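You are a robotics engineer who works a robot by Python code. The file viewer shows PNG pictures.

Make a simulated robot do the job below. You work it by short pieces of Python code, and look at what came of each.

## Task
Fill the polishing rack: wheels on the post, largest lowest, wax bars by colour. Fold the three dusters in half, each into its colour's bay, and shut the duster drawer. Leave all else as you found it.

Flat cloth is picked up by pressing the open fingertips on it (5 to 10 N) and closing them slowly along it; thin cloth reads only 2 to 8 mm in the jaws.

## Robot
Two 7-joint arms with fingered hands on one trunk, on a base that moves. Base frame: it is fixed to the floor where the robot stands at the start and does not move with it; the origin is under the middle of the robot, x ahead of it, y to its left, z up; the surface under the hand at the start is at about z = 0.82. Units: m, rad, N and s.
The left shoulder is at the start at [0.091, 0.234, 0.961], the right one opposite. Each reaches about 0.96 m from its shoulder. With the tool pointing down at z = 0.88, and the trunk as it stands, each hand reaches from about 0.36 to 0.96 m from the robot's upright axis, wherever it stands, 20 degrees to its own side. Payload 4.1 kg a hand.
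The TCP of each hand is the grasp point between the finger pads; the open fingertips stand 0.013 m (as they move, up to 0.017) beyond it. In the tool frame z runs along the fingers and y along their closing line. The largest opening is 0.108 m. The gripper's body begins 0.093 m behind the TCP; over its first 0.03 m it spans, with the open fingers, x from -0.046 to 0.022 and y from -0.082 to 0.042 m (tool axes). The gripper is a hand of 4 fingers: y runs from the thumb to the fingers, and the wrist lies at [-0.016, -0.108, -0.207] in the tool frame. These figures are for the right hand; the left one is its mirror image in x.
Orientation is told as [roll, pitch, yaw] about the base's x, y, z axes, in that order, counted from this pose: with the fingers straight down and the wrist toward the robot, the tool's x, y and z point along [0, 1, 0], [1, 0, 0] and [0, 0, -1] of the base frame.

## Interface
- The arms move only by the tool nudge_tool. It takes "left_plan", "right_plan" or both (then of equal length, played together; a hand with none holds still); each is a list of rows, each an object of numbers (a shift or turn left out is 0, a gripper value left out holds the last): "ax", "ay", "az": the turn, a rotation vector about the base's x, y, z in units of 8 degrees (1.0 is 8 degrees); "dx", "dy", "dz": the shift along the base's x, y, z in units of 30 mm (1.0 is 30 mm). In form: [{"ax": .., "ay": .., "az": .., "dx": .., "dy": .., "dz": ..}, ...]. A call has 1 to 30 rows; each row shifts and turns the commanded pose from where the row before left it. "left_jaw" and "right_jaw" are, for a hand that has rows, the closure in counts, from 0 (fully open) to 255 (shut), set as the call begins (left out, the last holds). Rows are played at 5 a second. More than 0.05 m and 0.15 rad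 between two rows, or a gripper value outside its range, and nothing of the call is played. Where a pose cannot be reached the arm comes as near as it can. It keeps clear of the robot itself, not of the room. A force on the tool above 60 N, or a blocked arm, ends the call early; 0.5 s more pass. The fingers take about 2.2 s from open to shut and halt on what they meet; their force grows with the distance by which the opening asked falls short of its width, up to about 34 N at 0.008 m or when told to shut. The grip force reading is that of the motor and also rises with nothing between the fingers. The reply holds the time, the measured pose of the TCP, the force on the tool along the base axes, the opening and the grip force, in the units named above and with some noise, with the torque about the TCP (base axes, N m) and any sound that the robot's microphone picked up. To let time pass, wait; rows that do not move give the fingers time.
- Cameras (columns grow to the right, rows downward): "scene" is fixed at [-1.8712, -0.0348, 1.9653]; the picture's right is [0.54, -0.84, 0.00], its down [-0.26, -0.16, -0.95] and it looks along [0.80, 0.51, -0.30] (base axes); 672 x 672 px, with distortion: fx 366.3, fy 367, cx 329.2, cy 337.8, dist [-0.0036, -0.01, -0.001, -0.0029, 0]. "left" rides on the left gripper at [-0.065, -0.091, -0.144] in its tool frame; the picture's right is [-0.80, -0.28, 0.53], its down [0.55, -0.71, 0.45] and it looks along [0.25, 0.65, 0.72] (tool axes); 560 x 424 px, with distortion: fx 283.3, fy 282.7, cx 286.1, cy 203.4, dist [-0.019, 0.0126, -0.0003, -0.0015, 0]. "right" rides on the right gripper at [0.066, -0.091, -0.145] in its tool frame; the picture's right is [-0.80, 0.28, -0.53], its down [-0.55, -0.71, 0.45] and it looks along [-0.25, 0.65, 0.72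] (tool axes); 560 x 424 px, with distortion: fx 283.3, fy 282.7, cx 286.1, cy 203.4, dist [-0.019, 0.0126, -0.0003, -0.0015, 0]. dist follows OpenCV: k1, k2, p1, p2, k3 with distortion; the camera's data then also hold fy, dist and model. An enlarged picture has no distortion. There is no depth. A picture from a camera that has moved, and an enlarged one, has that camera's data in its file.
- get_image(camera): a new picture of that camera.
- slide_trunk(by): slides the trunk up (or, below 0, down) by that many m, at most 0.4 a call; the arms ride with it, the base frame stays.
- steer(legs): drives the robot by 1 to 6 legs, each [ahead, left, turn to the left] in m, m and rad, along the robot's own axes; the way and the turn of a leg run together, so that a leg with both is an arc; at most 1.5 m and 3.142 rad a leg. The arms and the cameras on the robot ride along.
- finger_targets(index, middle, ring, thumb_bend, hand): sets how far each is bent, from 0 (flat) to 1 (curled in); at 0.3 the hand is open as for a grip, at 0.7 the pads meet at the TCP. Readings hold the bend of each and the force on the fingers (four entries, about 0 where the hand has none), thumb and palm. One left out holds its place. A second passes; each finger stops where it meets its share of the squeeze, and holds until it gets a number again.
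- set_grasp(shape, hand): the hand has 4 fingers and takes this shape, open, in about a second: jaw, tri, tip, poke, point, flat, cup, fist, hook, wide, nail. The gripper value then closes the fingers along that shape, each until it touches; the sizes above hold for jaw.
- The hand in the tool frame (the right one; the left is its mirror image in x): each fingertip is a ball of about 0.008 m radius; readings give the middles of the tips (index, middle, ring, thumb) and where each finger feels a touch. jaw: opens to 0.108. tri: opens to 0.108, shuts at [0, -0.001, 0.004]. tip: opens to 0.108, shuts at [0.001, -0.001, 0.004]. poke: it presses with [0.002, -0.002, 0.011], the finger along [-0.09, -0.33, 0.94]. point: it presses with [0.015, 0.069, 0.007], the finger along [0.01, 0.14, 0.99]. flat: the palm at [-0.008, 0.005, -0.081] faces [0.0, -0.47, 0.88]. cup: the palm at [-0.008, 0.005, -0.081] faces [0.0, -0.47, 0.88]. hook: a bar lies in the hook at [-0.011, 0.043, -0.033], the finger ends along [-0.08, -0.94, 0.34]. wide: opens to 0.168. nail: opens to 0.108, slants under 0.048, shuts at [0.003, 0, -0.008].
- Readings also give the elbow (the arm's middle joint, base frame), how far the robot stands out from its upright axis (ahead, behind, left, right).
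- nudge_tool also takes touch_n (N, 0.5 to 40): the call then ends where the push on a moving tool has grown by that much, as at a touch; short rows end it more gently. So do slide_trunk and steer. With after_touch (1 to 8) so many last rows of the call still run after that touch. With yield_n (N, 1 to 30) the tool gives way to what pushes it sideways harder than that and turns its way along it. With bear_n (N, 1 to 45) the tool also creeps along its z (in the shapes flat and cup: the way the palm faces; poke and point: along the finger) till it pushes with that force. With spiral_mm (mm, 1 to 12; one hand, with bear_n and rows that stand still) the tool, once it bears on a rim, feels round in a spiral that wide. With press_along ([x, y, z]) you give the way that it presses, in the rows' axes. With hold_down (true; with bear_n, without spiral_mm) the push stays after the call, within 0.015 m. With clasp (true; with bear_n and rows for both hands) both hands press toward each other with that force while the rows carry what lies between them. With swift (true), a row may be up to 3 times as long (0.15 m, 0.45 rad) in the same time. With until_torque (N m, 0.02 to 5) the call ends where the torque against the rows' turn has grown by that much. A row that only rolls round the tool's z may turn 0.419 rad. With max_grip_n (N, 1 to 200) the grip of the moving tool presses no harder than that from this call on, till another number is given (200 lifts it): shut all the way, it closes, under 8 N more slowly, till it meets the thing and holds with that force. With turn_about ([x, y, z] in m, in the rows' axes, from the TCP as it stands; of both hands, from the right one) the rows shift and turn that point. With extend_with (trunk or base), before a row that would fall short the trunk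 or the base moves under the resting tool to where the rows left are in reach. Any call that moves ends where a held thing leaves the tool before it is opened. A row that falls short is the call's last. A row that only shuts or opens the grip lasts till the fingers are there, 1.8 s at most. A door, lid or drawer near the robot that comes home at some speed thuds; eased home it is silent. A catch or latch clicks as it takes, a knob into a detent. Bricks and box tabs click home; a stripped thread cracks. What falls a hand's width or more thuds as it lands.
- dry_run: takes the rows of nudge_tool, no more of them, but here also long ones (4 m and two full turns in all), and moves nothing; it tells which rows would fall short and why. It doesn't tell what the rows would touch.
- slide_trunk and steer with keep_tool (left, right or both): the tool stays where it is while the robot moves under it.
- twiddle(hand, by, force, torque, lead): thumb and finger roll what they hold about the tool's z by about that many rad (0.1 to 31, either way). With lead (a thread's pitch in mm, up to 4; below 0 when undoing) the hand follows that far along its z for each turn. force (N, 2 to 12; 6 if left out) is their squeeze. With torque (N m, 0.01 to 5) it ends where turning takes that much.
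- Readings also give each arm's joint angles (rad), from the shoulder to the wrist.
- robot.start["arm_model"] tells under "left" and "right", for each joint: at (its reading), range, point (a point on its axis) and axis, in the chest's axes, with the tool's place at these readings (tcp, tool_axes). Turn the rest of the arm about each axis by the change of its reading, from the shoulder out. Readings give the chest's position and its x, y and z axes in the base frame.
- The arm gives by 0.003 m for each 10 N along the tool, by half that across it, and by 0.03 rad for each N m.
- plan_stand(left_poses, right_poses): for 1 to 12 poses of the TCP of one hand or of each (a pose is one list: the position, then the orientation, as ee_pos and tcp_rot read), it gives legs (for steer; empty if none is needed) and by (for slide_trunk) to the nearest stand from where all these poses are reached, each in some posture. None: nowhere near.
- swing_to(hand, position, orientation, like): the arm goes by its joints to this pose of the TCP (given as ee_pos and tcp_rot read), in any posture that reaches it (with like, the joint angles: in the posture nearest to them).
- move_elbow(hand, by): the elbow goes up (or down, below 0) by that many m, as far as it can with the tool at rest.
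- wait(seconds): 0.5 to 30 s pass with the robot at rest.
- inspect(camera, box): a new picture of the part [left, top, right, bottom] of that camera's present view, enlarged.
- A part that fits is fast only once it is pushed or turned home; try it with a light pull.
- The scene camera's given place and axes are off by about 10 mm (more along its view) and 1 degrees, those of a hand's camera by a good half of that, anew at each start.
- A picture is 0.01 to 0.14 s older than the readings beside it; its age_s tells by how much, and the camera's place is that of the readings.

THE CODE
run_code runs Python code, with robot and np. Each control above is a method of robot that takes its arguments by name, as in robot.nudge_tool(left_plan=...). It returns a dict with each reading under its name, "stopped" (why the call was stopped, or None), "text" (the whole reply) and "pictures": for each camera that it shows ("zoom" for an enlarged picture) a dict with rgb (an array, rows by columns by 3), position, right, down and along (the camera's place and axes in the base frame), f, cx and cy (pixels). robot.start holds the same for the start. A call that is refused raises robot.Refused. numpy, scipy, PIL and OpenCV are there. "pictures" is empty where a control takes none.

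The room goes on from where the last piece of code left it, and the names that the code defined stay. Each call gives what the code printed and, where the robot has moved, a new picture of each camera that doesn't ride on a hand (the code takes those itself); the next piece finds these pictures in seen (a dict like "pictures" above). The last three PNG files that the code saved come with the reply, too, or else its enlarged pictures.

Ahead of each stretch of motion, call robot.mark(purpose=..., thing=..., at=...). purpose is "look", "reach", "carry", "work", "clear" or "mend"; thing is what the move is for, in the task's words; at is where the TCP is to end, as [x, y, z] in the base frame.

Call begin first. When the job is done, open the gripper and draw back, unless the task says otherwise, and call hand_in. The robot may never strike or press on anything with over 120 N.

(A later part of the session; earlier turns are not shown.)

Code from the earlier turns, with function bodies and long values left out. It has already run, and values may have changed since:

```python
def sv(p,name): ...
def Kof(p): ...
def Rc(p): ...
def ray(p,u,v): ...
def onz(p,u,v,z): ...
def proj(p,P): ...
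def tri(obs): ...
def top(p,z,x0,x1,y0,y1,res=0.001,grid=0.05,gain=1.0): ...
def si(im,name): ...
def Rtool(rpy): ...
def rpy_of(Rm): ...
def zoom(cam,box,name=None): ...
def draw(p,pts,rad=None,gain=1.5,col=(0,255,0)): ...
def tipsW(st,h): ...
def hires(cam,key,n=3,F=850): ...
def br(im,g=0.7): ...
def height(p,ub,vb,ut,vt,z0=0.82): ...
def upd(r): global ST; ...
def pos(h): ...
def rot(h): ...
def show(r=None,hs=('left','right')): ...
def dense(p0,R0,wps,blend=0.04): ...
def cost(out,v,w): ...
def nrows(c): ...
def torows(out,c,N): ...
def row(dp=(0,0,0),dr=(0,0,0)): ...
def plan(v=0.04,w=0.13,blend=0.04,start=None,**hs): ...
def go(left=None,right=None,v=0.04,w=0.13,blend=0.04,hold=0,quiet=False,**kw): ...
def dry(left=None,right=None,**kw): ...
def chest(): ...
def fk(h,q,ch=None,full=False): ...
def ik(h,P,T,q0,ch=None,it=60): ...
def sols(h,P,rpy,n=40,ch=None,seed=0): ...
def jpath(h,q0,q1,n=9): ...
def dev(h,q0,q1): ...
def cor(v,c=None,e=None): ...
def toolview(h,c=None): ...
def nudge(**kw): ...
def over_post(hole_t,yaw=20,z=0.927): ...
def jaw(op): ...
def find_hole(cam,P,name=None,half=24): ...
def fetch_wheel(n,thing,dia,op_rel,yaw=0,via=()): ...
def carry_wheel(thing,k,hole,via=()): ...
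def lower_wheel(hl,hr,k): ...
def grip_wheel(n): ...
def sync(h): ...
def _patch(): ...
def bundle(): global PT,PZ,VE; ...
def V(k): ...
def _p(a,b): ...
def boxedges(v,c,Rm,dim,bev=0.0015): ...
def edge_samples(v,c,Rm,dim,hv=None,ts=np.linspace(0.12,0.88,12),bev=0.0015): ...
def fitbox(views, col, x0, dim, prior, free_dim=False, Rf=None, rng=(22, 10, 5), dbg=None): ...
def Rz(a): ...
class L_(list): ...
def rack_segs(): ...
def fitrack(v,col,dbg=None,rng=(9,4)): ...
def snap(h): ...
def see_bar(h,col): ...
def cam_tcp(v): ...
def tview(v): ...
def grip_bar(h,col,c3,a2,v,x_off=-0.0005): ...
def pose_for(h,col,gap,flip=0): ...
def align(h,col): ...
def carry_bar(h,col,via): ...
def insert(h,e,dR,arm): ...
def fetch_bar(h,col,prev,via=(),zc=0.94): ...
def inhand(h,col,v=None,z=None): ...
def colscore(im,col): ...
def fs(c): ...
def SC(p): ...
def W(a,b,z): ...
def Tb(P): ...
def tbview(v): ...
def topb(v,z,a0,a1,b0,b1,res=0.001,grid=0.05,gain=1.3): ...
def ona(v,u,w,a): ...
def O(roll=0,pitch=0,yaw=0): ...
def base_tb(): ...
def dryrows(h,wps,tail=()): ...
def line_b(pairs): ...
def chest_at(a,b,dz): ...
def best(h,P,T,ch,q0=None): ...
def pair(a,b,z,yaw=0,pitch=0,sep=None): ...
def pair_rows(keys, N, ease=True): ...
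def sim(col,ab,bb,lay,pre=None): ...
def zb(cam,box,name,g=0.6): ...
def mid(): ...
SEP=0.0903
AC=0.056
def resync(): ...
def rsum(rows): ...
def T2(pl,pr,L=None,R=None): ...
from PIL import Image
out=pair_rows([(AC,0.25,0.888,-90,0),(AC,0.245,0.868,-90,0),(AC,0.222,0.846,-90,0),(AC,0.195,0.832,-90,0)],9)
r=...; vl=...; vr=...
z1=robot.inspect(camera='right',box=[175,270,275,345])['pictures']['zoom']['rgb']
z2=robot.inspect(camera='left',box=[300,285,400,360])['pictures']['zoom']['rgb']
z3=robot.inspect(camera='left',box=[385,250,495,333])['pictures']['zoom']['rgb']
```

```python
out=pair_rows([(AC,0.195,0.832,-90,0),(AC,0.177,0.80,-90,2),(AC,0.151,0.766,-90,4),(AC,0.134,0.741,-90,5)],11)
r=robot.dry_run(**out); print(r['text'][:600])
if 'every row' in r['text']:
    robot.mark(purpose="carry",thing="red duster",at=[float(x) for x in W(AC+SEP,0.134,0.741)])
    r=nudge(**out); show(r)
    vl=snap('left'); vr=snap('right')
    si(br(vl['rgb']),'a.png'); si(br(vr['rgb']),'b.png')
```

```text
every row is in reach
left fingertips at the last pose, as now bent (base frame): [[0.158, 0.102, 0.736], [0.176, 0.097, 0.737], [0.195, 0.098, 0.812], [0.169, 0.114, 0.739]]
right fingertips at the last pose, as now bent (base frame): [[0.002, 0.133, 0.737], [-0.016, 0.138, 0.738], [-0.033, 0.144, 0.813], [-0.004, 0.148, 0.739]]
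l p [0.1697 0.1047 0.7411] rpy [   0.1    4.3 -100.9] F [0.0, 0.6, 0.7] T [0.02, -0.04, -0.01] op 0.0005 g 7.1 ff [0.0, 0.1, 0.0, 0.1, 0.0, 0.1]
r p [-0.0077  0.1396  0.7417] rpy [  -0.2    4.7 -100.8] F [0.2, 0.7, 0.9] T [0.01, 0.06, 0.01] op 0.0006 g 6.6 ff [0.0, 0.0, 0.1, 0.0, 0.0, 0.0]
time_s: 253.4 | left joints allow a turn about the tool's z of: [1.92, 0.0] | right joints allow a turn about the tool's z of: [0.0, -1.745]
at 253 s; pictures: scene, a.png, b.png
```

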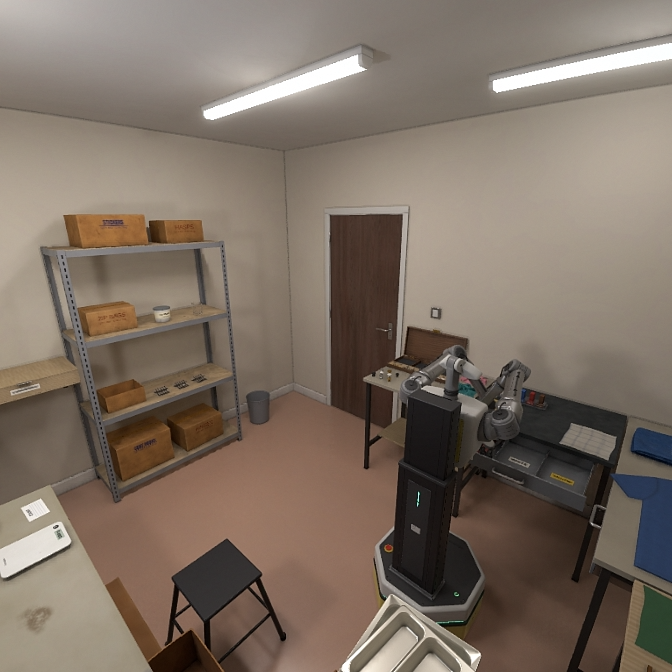

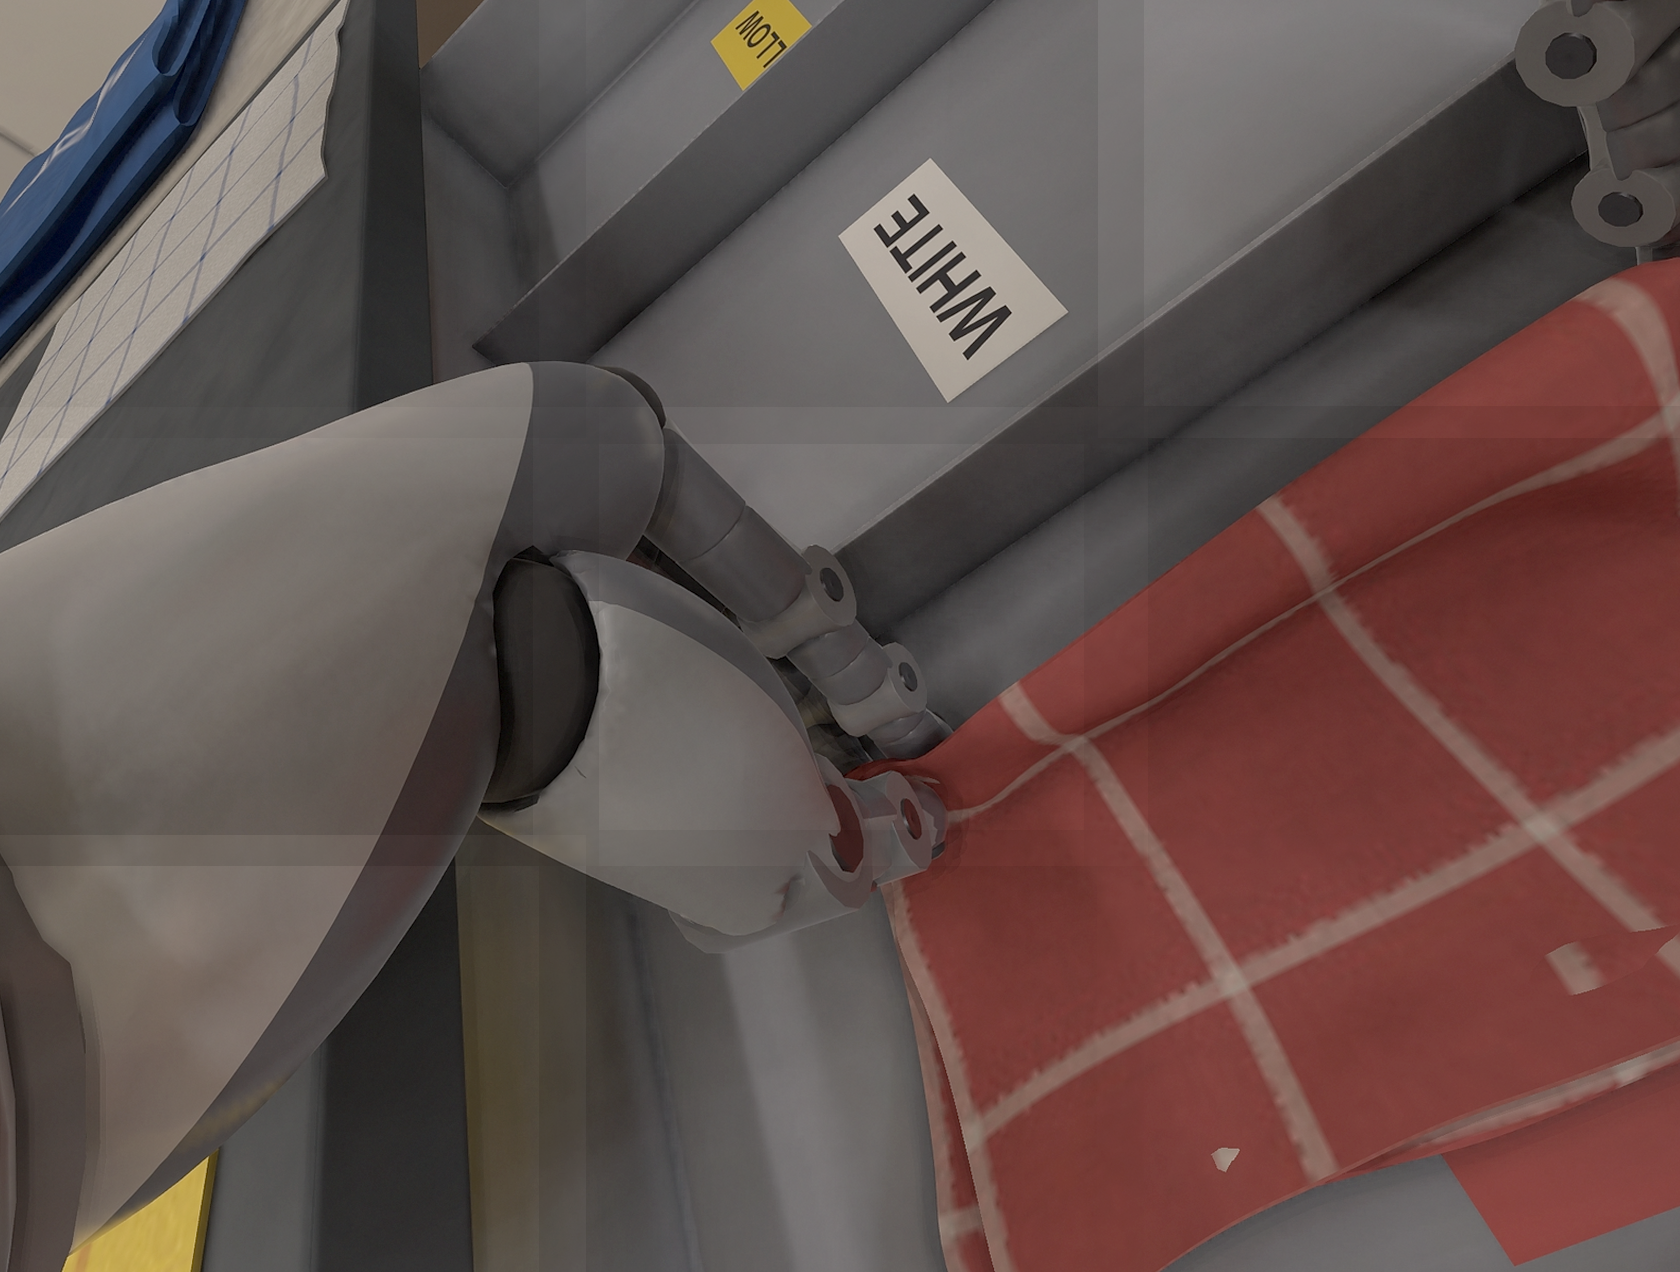

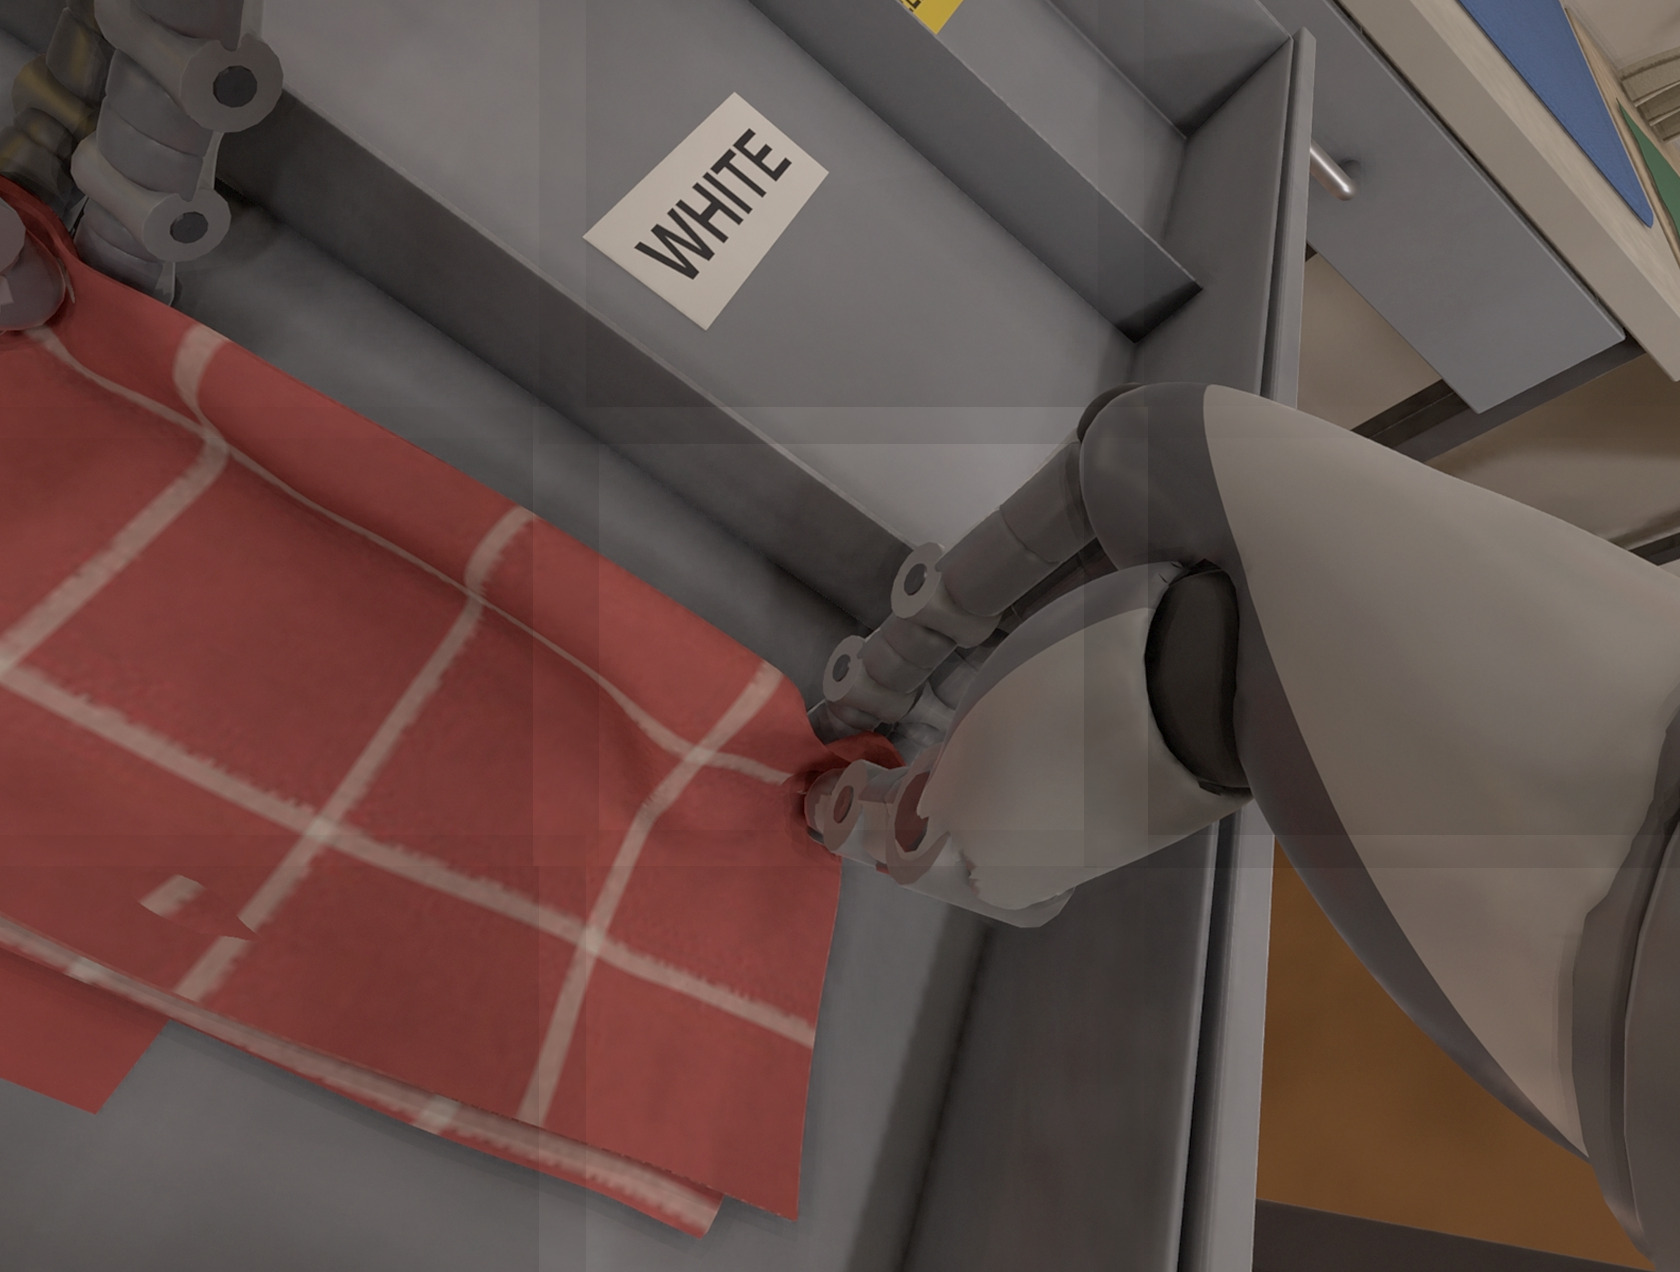

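```python
robot.mark(purpose="clear",thing="red duster",at=[float(x) for x in W(AC+SEP,0.137,0.745)])
out=pair_rows([(AC,0.134,0.741,-90,5),(AC,0.137,0.744,-90,4)],4)
r=nudge(left_jaw=jaw(0.03),right_jaw=jaw(0.03),**out); show(r)
vl=snap('left'); vr=snap('right')
si(br(vl['rgb']),'a.png'); si(br(vr['rgb']),'b.png')
```

```text
l p [0.17   0.1112 0.7432] rpy [  -0.     3.1 -100.6] F [2.5, 9.5, 0.8] T [-0.2, -0.02, 0.11] op 0.0317 g 0.1 ff [0.0, 8.9, 0.1, 0.0, 0.0, 0.0]
r p [-0.0054  0.1455  0.7444] rpy [  -0.4    3.6 -101.1] F [1.2, 6.2, 0.9] T [-0.14, 0.03, -0.06] op 0.0338 g 0.1 ff [0.1, 6.5, 0.1, 0.0, 0.1, 0.0]
time_s: 254.7 | left joints allow a turn about the tool's z of: [1.92, 0.0] | right joints allow a turn about the tool's z of: [0.0, -1.745]
at 255 s; pictures: scene, a.png, b.png
```

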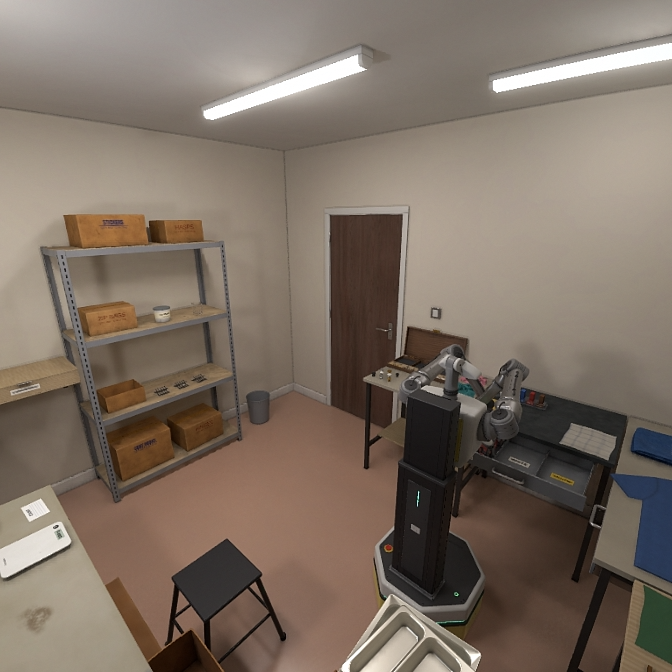

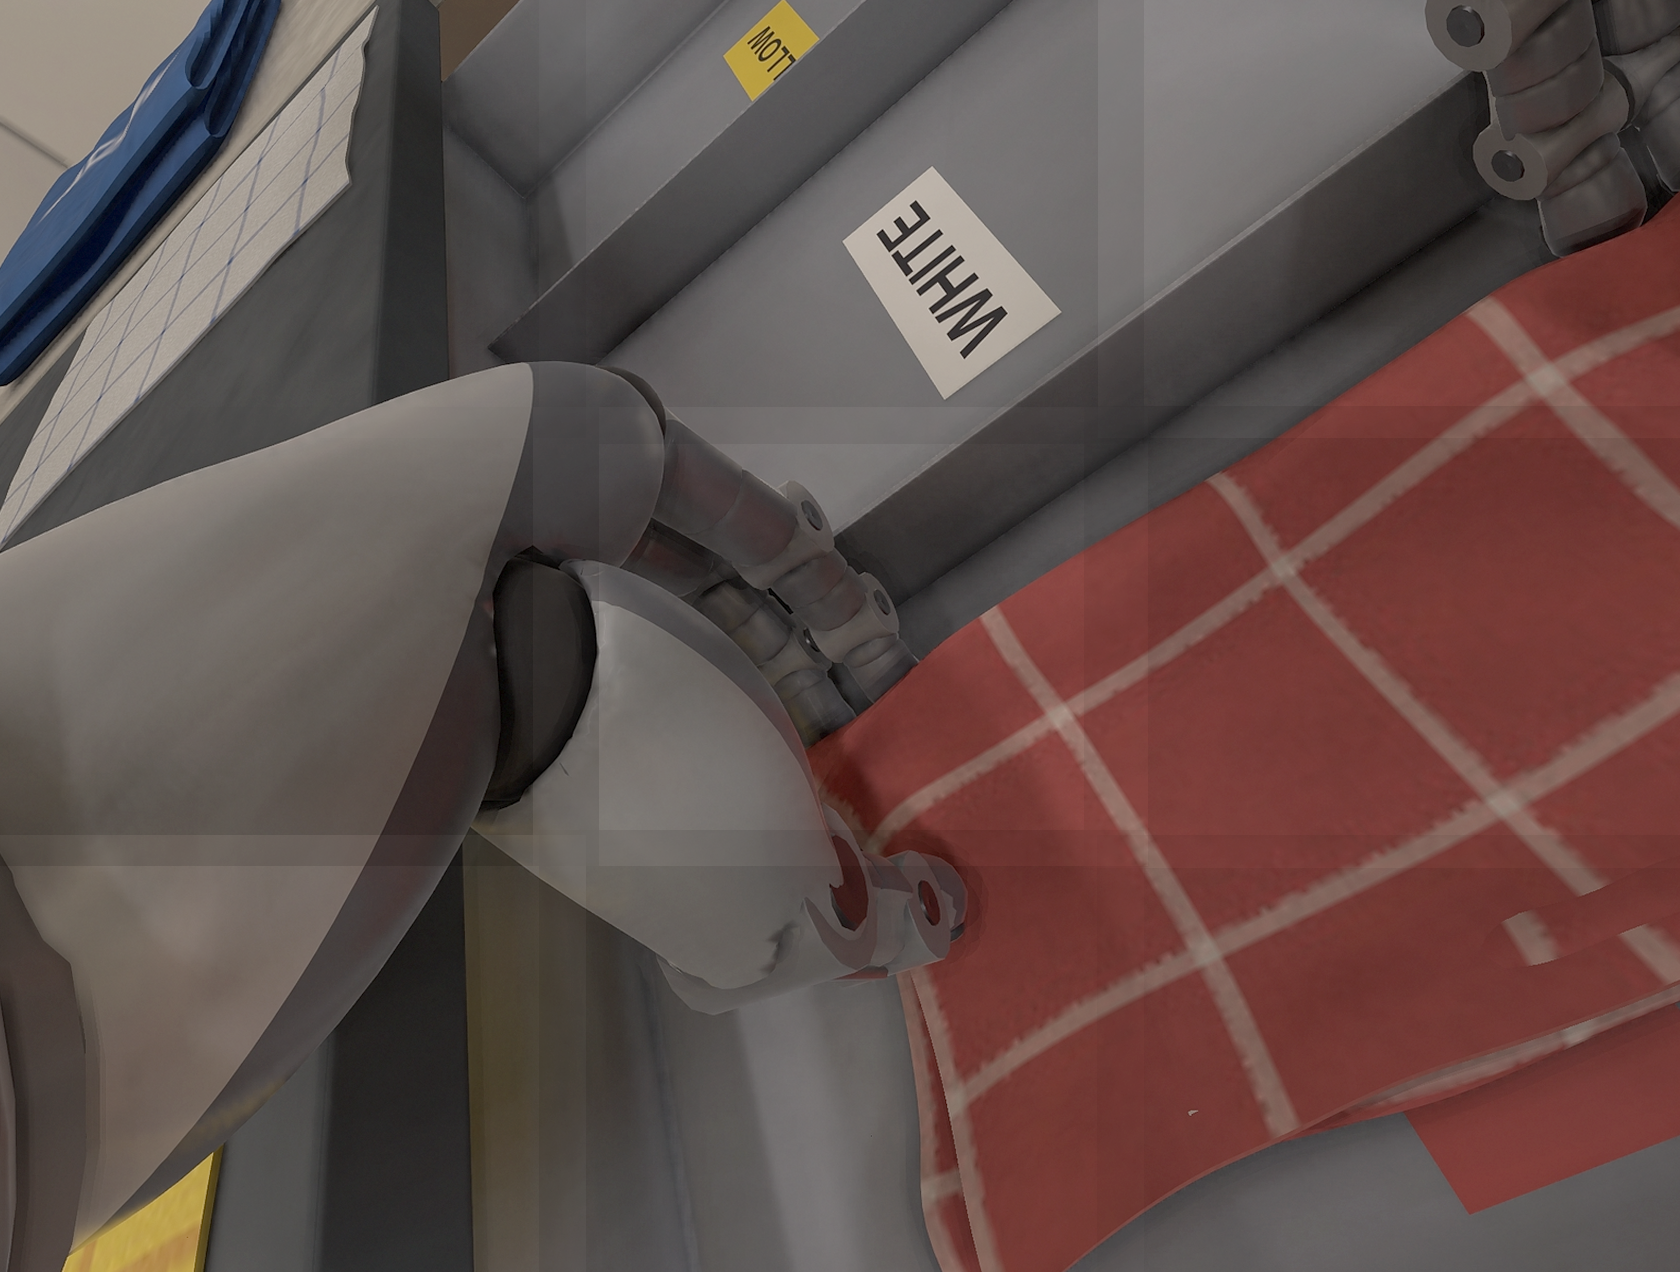

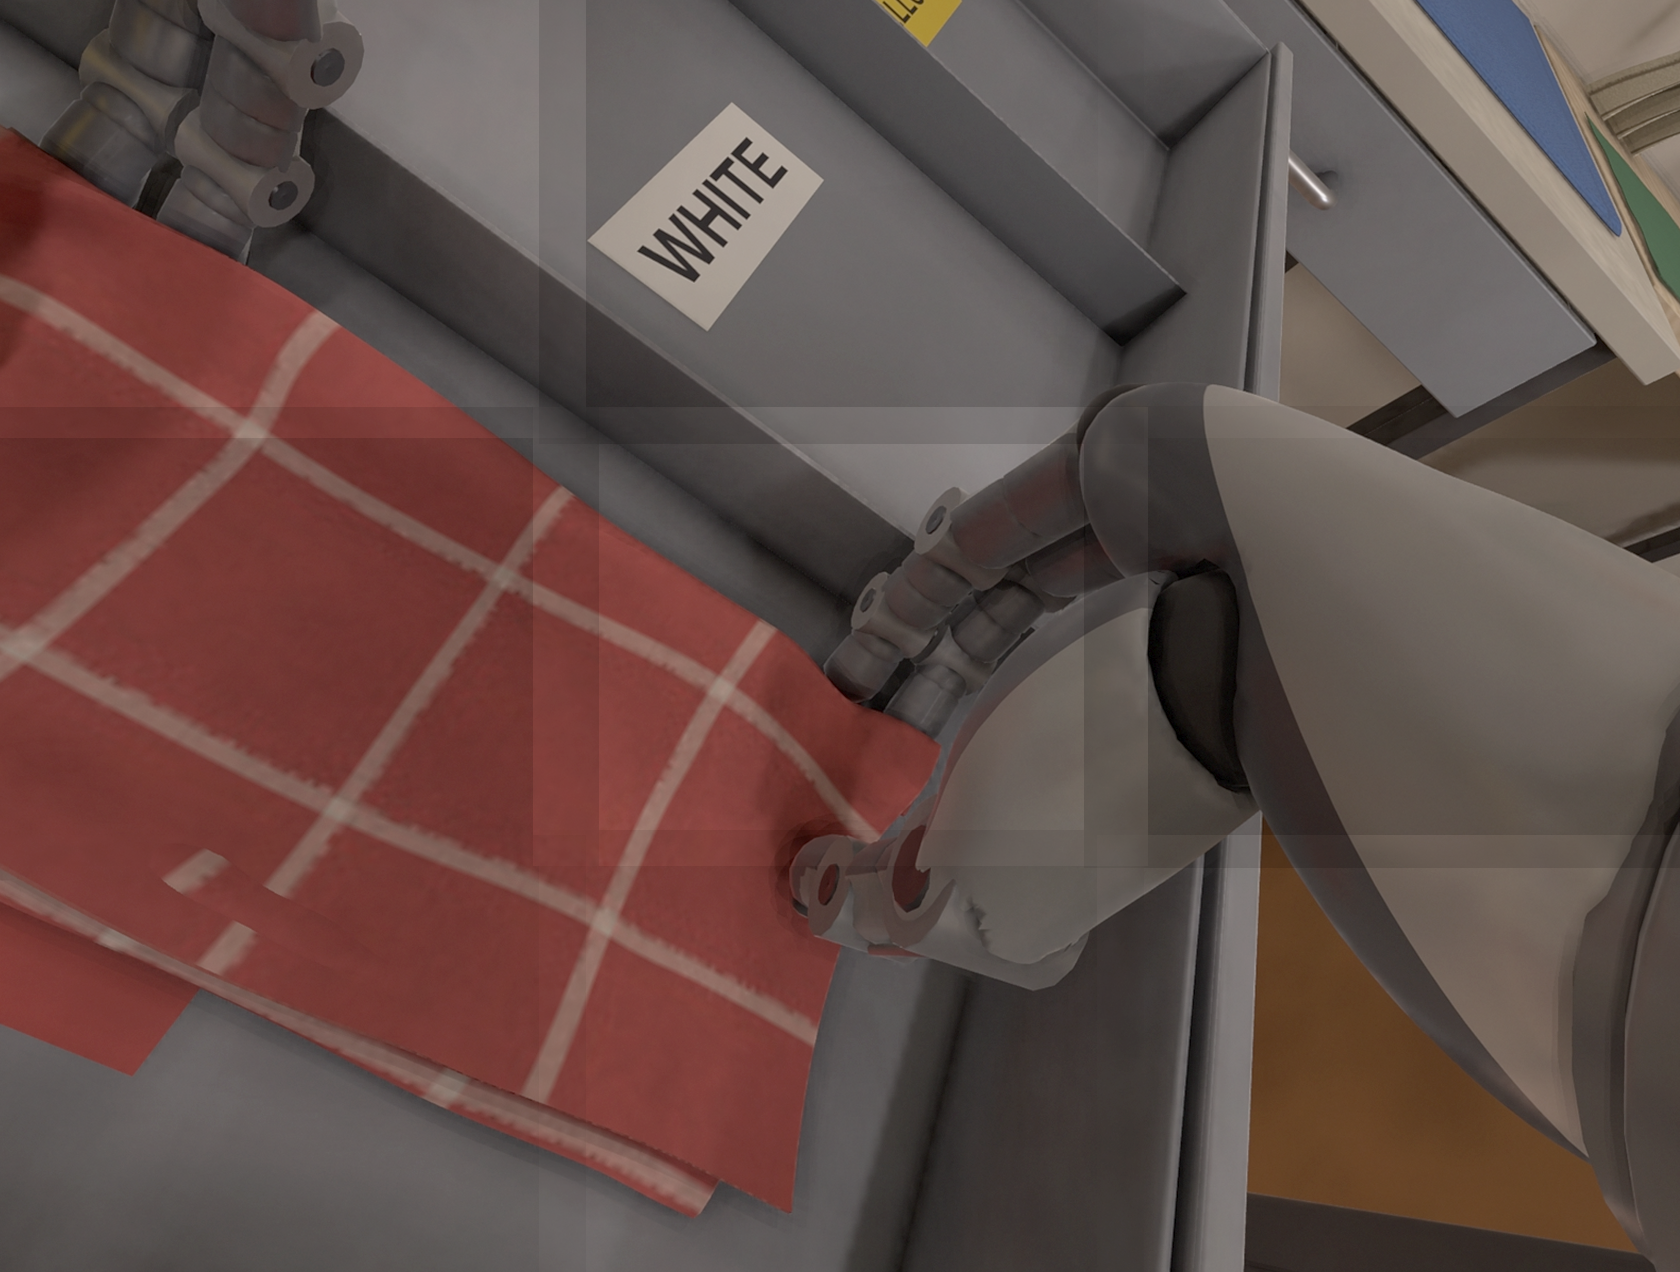

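```python
robot.mark(purpose="clear",thing="red duster",at=[float(x) for x in W(AC+SEP,0.18,0.86)])
out=pair_rows([(AC,0.137,0.744,-90,4),(AC,0.144,0.765,-90,2),(AC,0.152,0.80,-90,0),(AC+0.01,0.18,0.86,-88,0)],7)
r=robot.dry_run(**out); print(r['text'][:100])
if 'every row' in r['text']:
    r=nudge(**out); show(r)
    vl=snap('left'); vr=snap('right')
    si(br(vl['rgb']),'a.png'); si(br(vr['rgb']),'b.png')
    si(topb(vl,0.726,-0.12,0.25,0.05,0.33,res=0.0004,grid=0.05,gain=1.5),'c.png')
```

```text
every row is in reach
left fingertips at the last pose, as now bent (base frame): [[0.174, 0.129, 0.
l p [0.1883 0.1503 0.8604] rpy [  0.2  -0.5 -99. ] F [0.0, 0.1, 0.2] T [0.02, -0.01, 0.03] op 0.032 g 0.1 ff [0.0, 0.0, 0.0, 0.0, 0.1, 0.0]
r p [0.0103 0.1812 0.8604] rpy [ -0.1  -0.4 -99. ] F [0.5, 0.5, -0.2] T [-0.01, 0.03, -0.03] op 0.035 g 0.1 ff [0.0, 0.0, 0.1, 0.1, 0.0, 0.0]
time_s: 256.6 | left joints allow a turn about the tool's z of: [2.793, 0.0] | right joints allow a turn about the tool's z of: [0.0, -1.745]
at 257 s; pictures: scene, a.png, b.png, c.png
```

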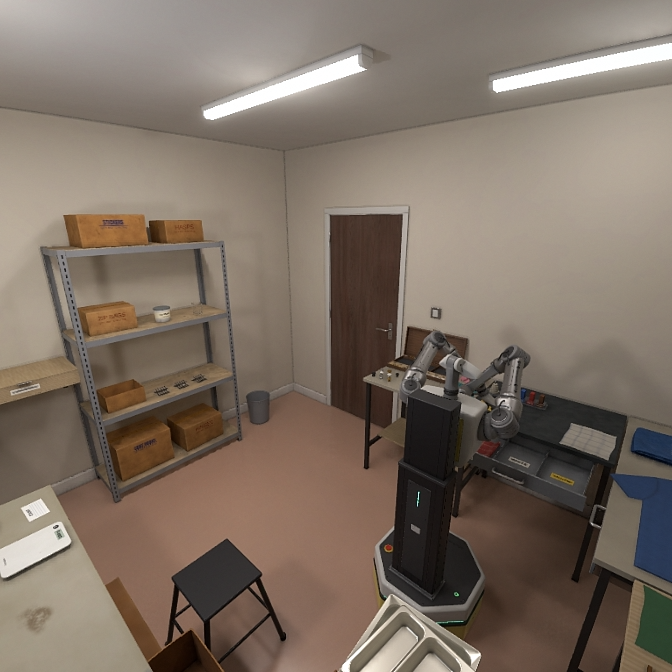

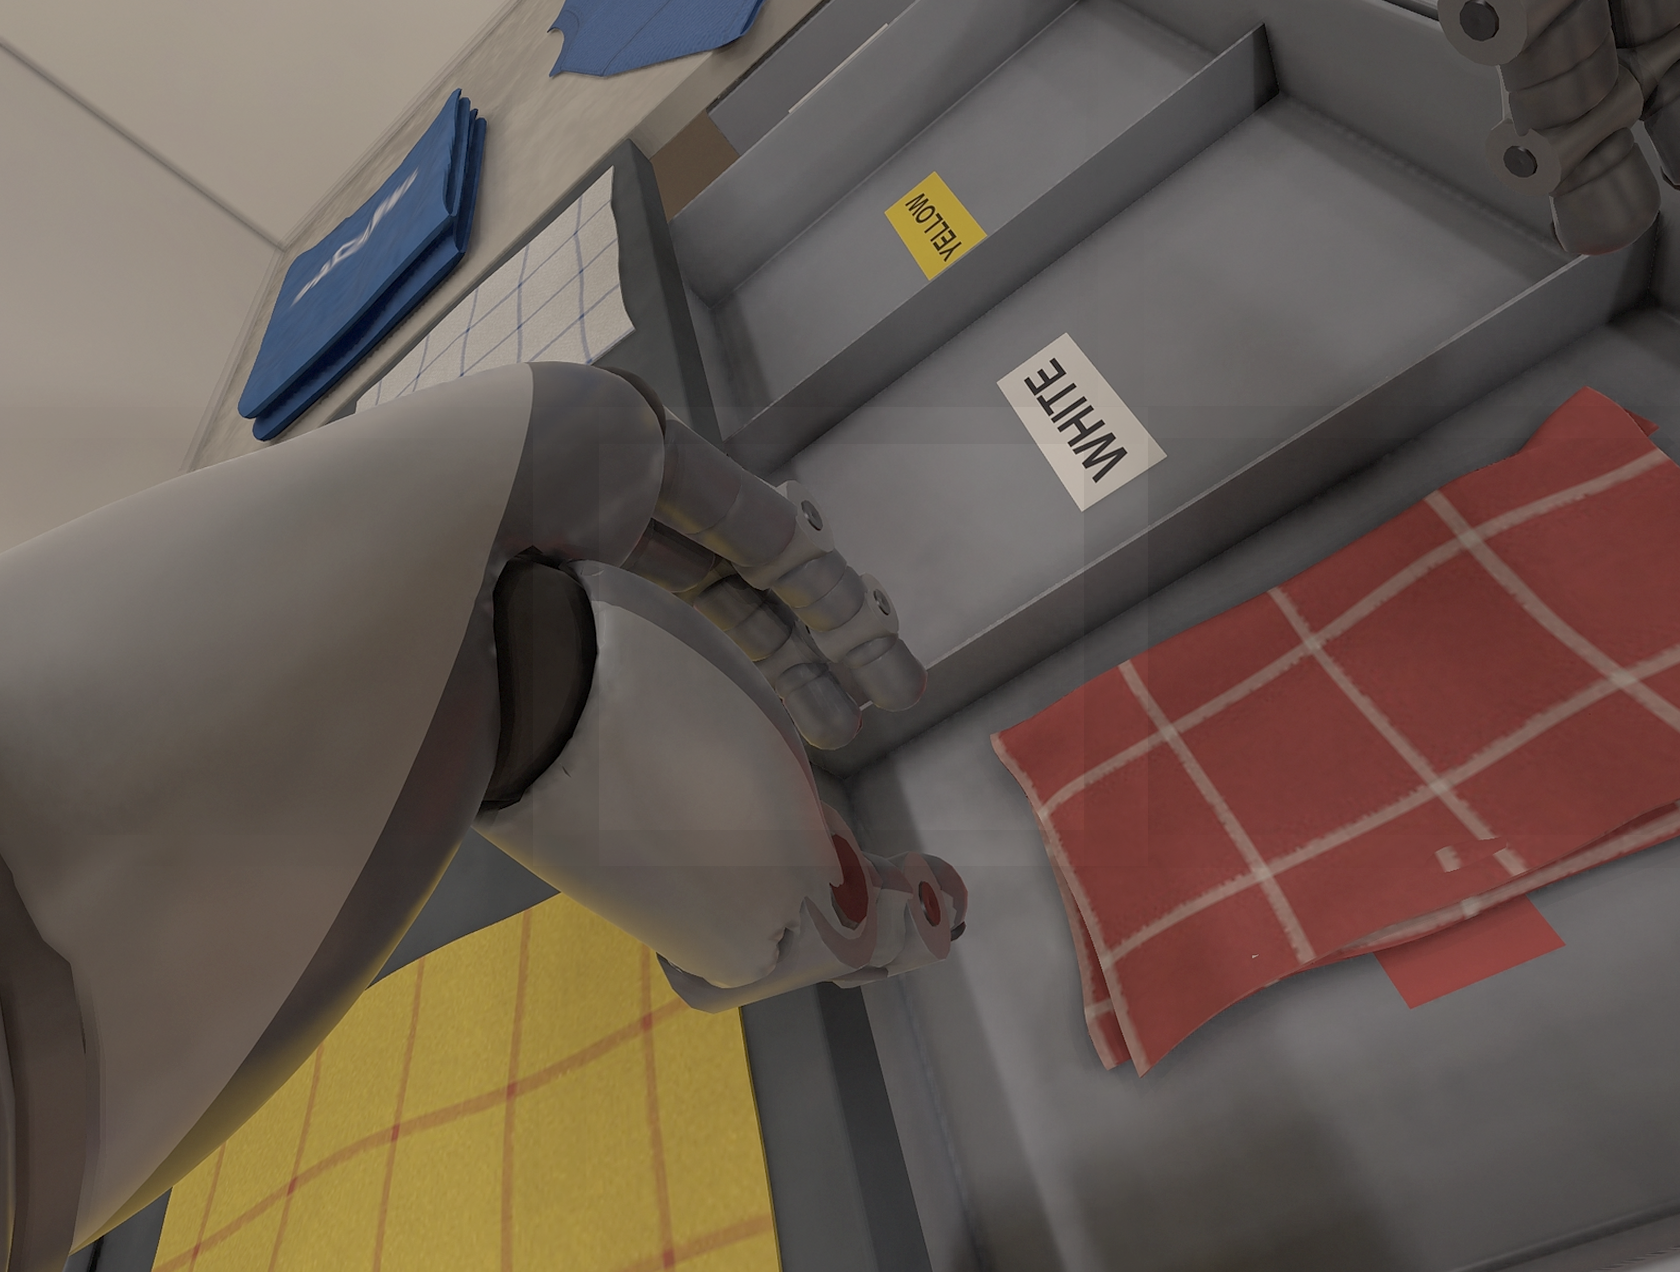

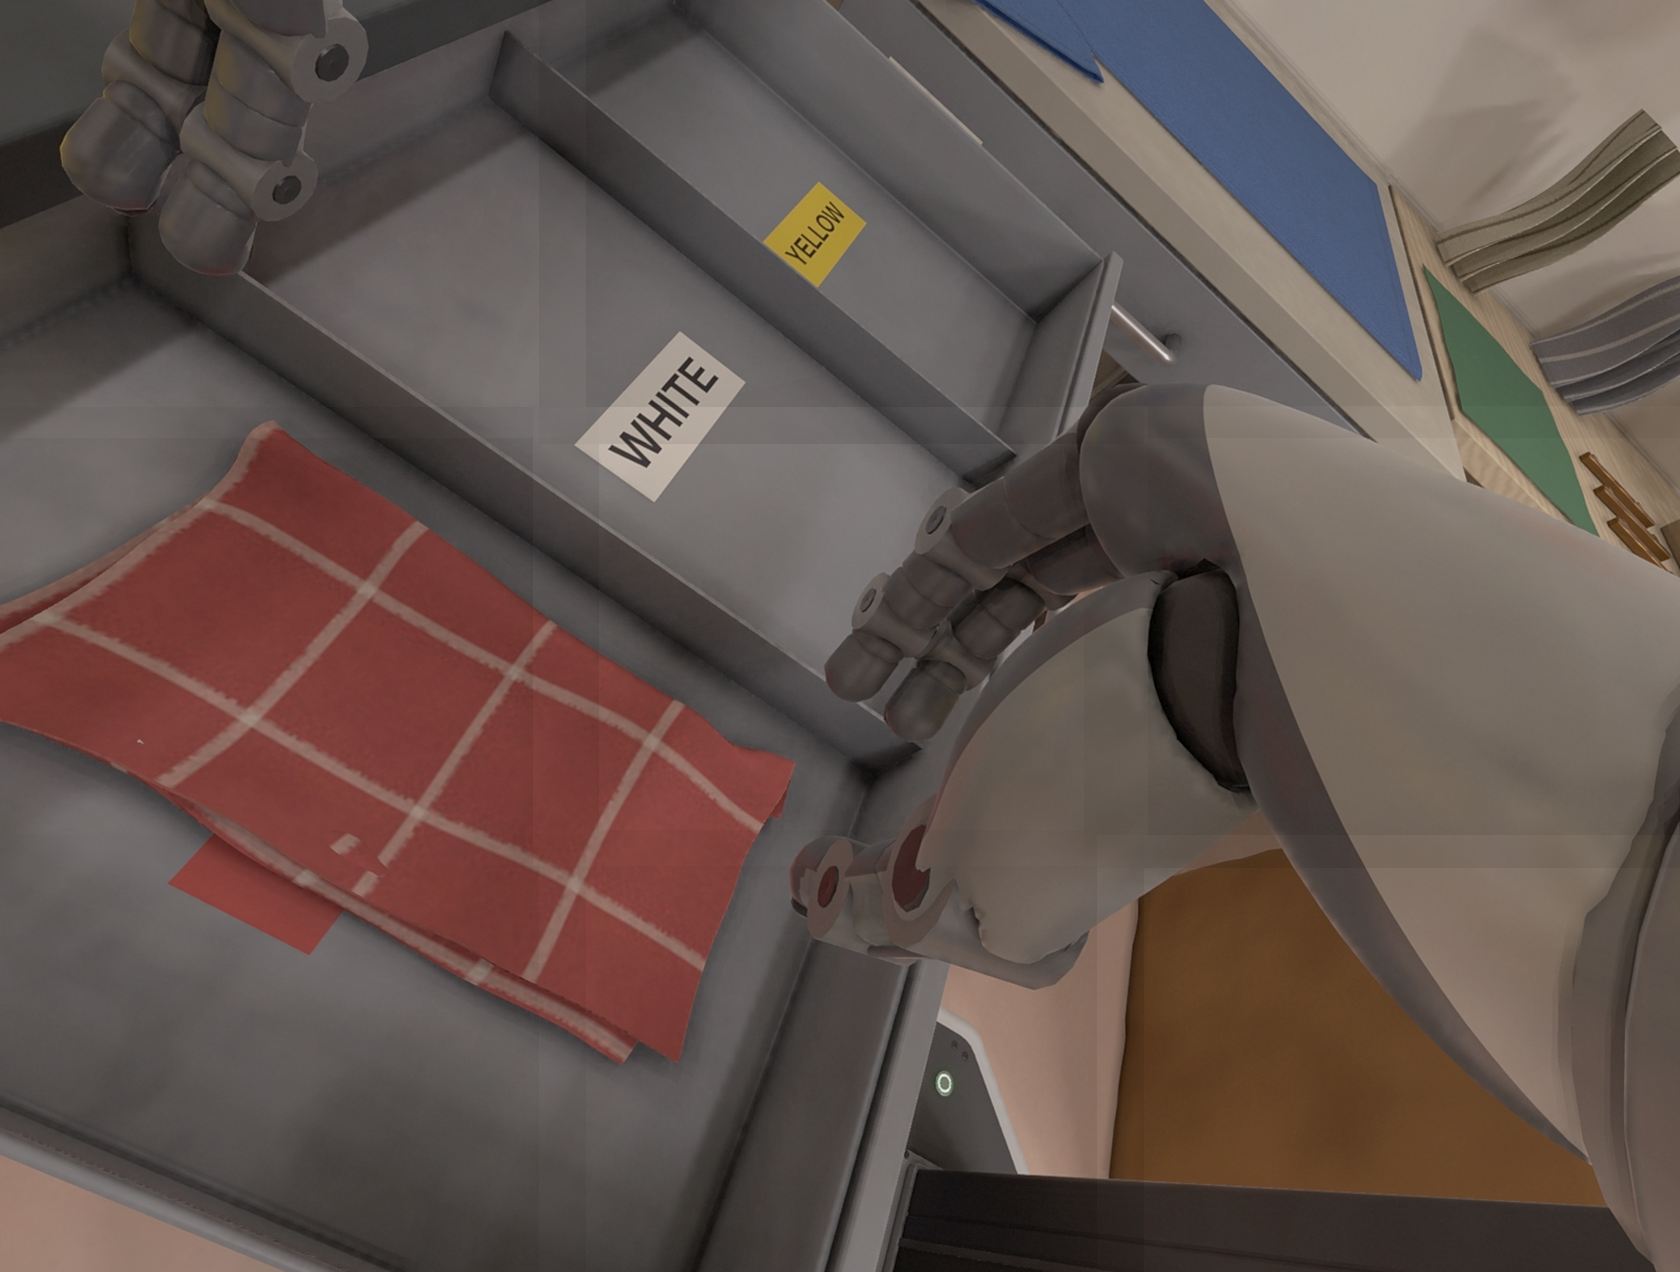

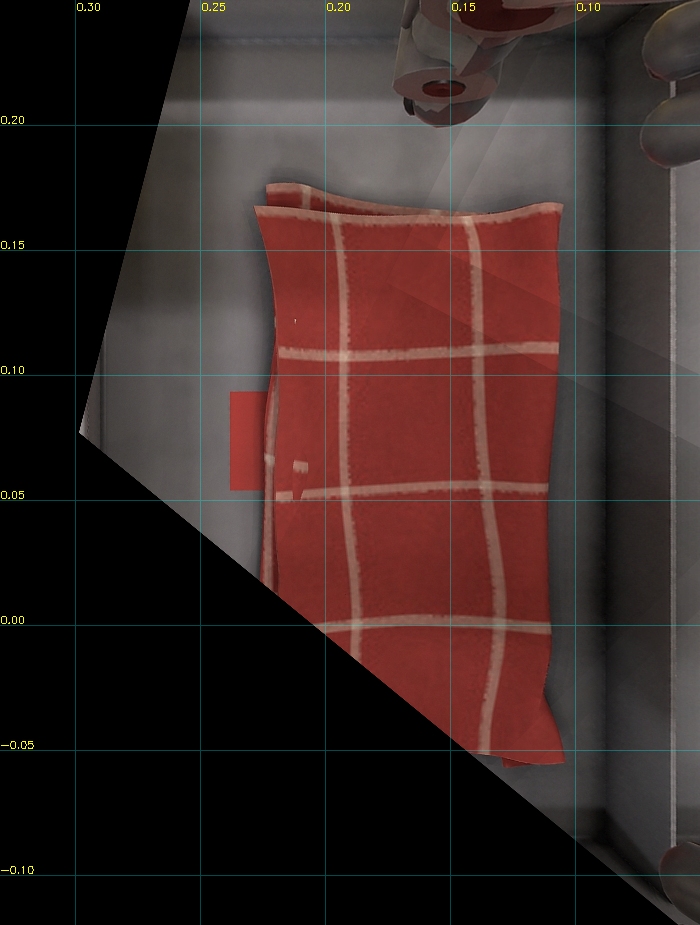

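```python
for nm,pl,pr in [('label',(1412,1008),(170,883)),('label',(1565,944),(309,954)),('s1',(1265,872),(252,717)),('s1',(1440,787),(420,813)),('s1',(1622,679),(577,885)),('s2',(1168,733),(371,590)),('s2',(1312,643),(517,671)),('s2',(1468,538),(654,741)),('fold',(1125,662),(418,524)),('fold',(1275,592),(548,624)),('fold',(1433,495),(678,704)),('c',(993,737),(270,423)),('c',(1588,388),(794,763)),('e',(1306,958),(165,782))]:
    o=T2(pl,pr); print(nm,Tb(o[0]).round(4),o[1])
zb('scene',[462,425,522,485],'a.png')
si(topb(vr,0.726,-0.12,0.25,0.05,0.33,res=0.0004,grid=0.05,gain=1.5),'c.png')
```

```text
label [0.0932 0.2373 0.7097] [0.0009, 0.0009]
label [0.0522 0.2374 0.7113] [0.0011, 0.0011]
s1 [0.1075 0.1908 0.7156] [0.0009, 0.0009]
s1 [0.0515 0.1891 0.71  ] [0.001, 0.001]
s1 [-0.0048  0.1836  0.7086] [0.001, 0.001]
s2 [0.1117 0.1306 0.7054] [0.0008, 0.0008]
s2 [0.0545 0.1307 0.7132] [0.0009, 0.0009]
s2 [-0.0008  0.1283  0.7201] [0.001, 0.001]
fold [0.1098 0.114  0.7347] [0.0017, 0.0017]
fold [0.0555 0.1156 0.7283] [0.0013, 0.0013]
fold [-0.0003  0.114   0.7287] [0.0014, 0.0014]
c [0.1662 0.1108 0.7306] [0.0014, 0.0014]
c [-0.0517  0.1095  0.7311] [0.0009, 0.0009]
e [0.1099 0.2186 0.7231] [0.0012, 0.0012]
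at 257 s; pictures: a.png, c.png
```

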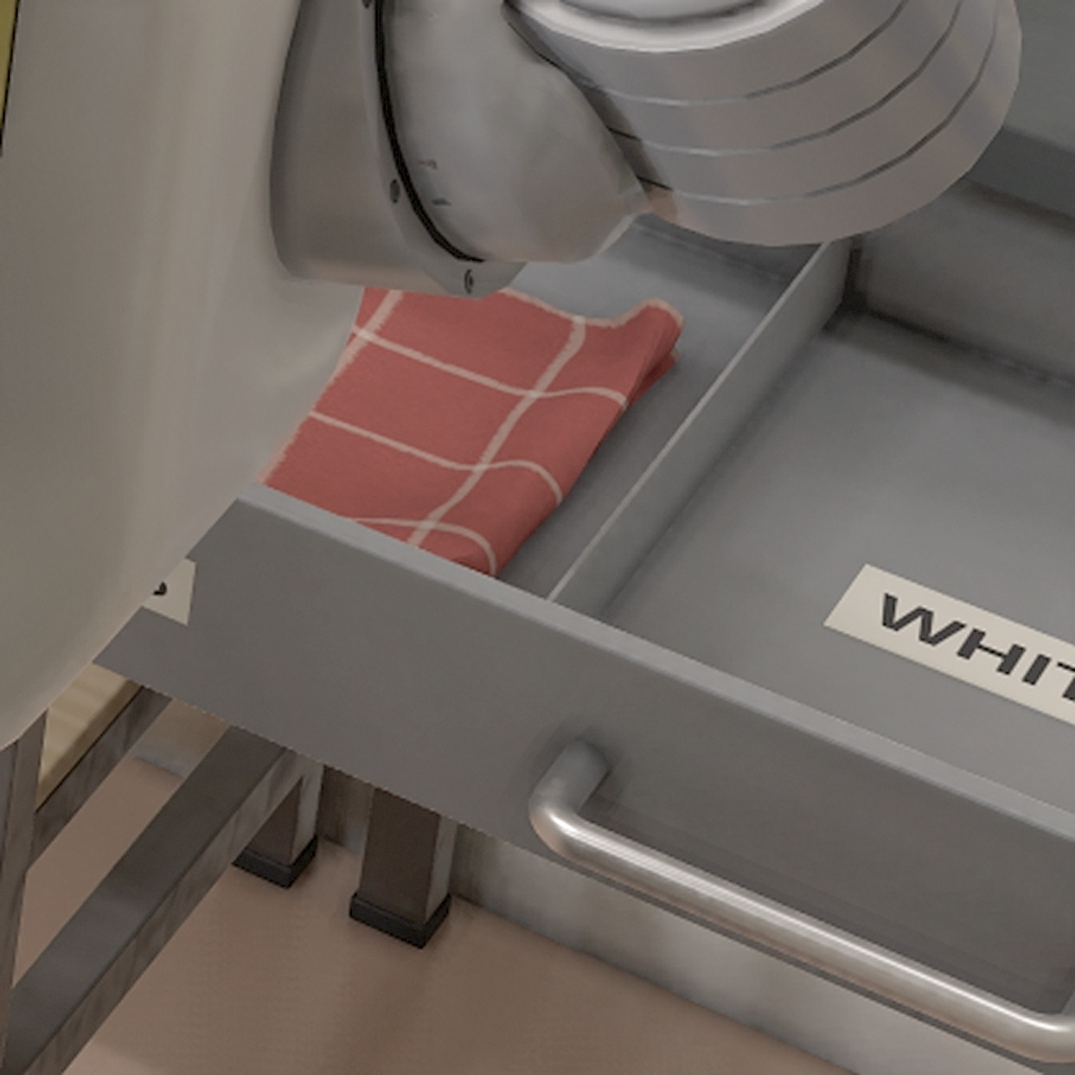

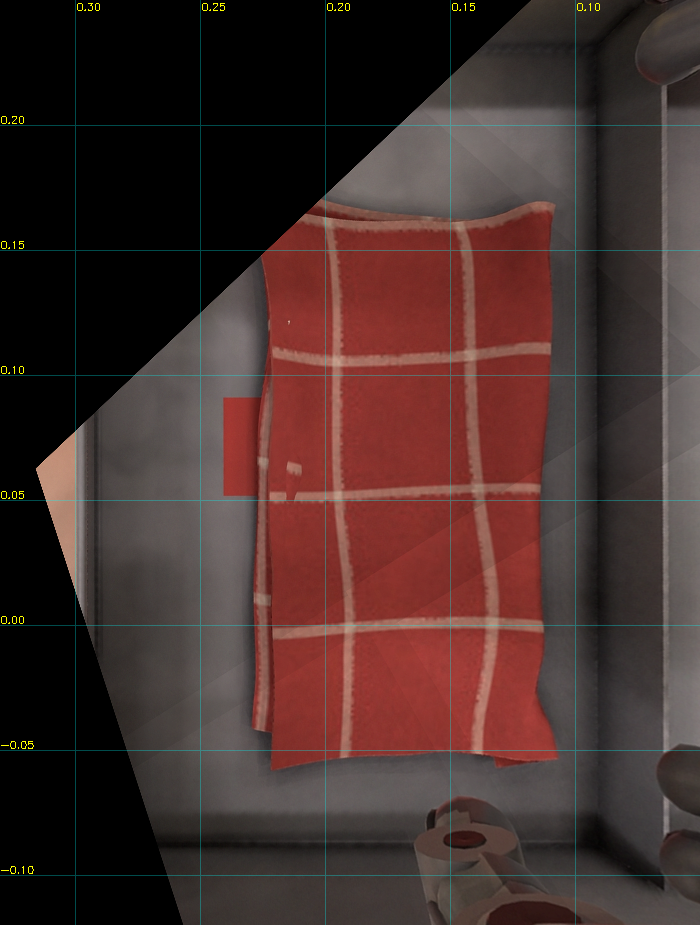

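```python
m=mid()[0]; print(m)
keys=[(AC+0.01,0.18,0.86,-88,0),(0.15,0.21,0.885,-66,0),(0.27,0.232,0.888,-30,0),(0.345,0.238,0.878,-7,0),(0.371,0.238,0.858,0,-0.3)]
out=pair_rows(keys,17)
print(max(np.linalg.norm([r_.get(k,0) for k in ('dx','dy','dz')]) for h in out for r_ in out[h])*0.03, max(np.linalg.norm([r_.get(k,0) for k in ('ax','ay','az')]) for h in out for r_ in out[h])*8)
r=robot.dry_run(**out); print(r['text'][:900])
```

```text
[0.0666 0.1814 0.8604]
0.03089056445217694 6.5756503120589604
every row is in reach
left fingertips at the last pose, as now bent (base frame): [[0.447, 0.239, 0.854], [0.452, 0.258, 0.855], [0.422, 0.282, 0.918], [0.401, 0.26, 0.854]]
right fingertips at the last pose, as now bent (base frame): [[0.42, 0.081, 0.854], [0.416, 0.063, 0.855], [0.38, 0.052, 0.918], [0.369, 0.08, 0.855]]
at 257 s; pictures: scene
```

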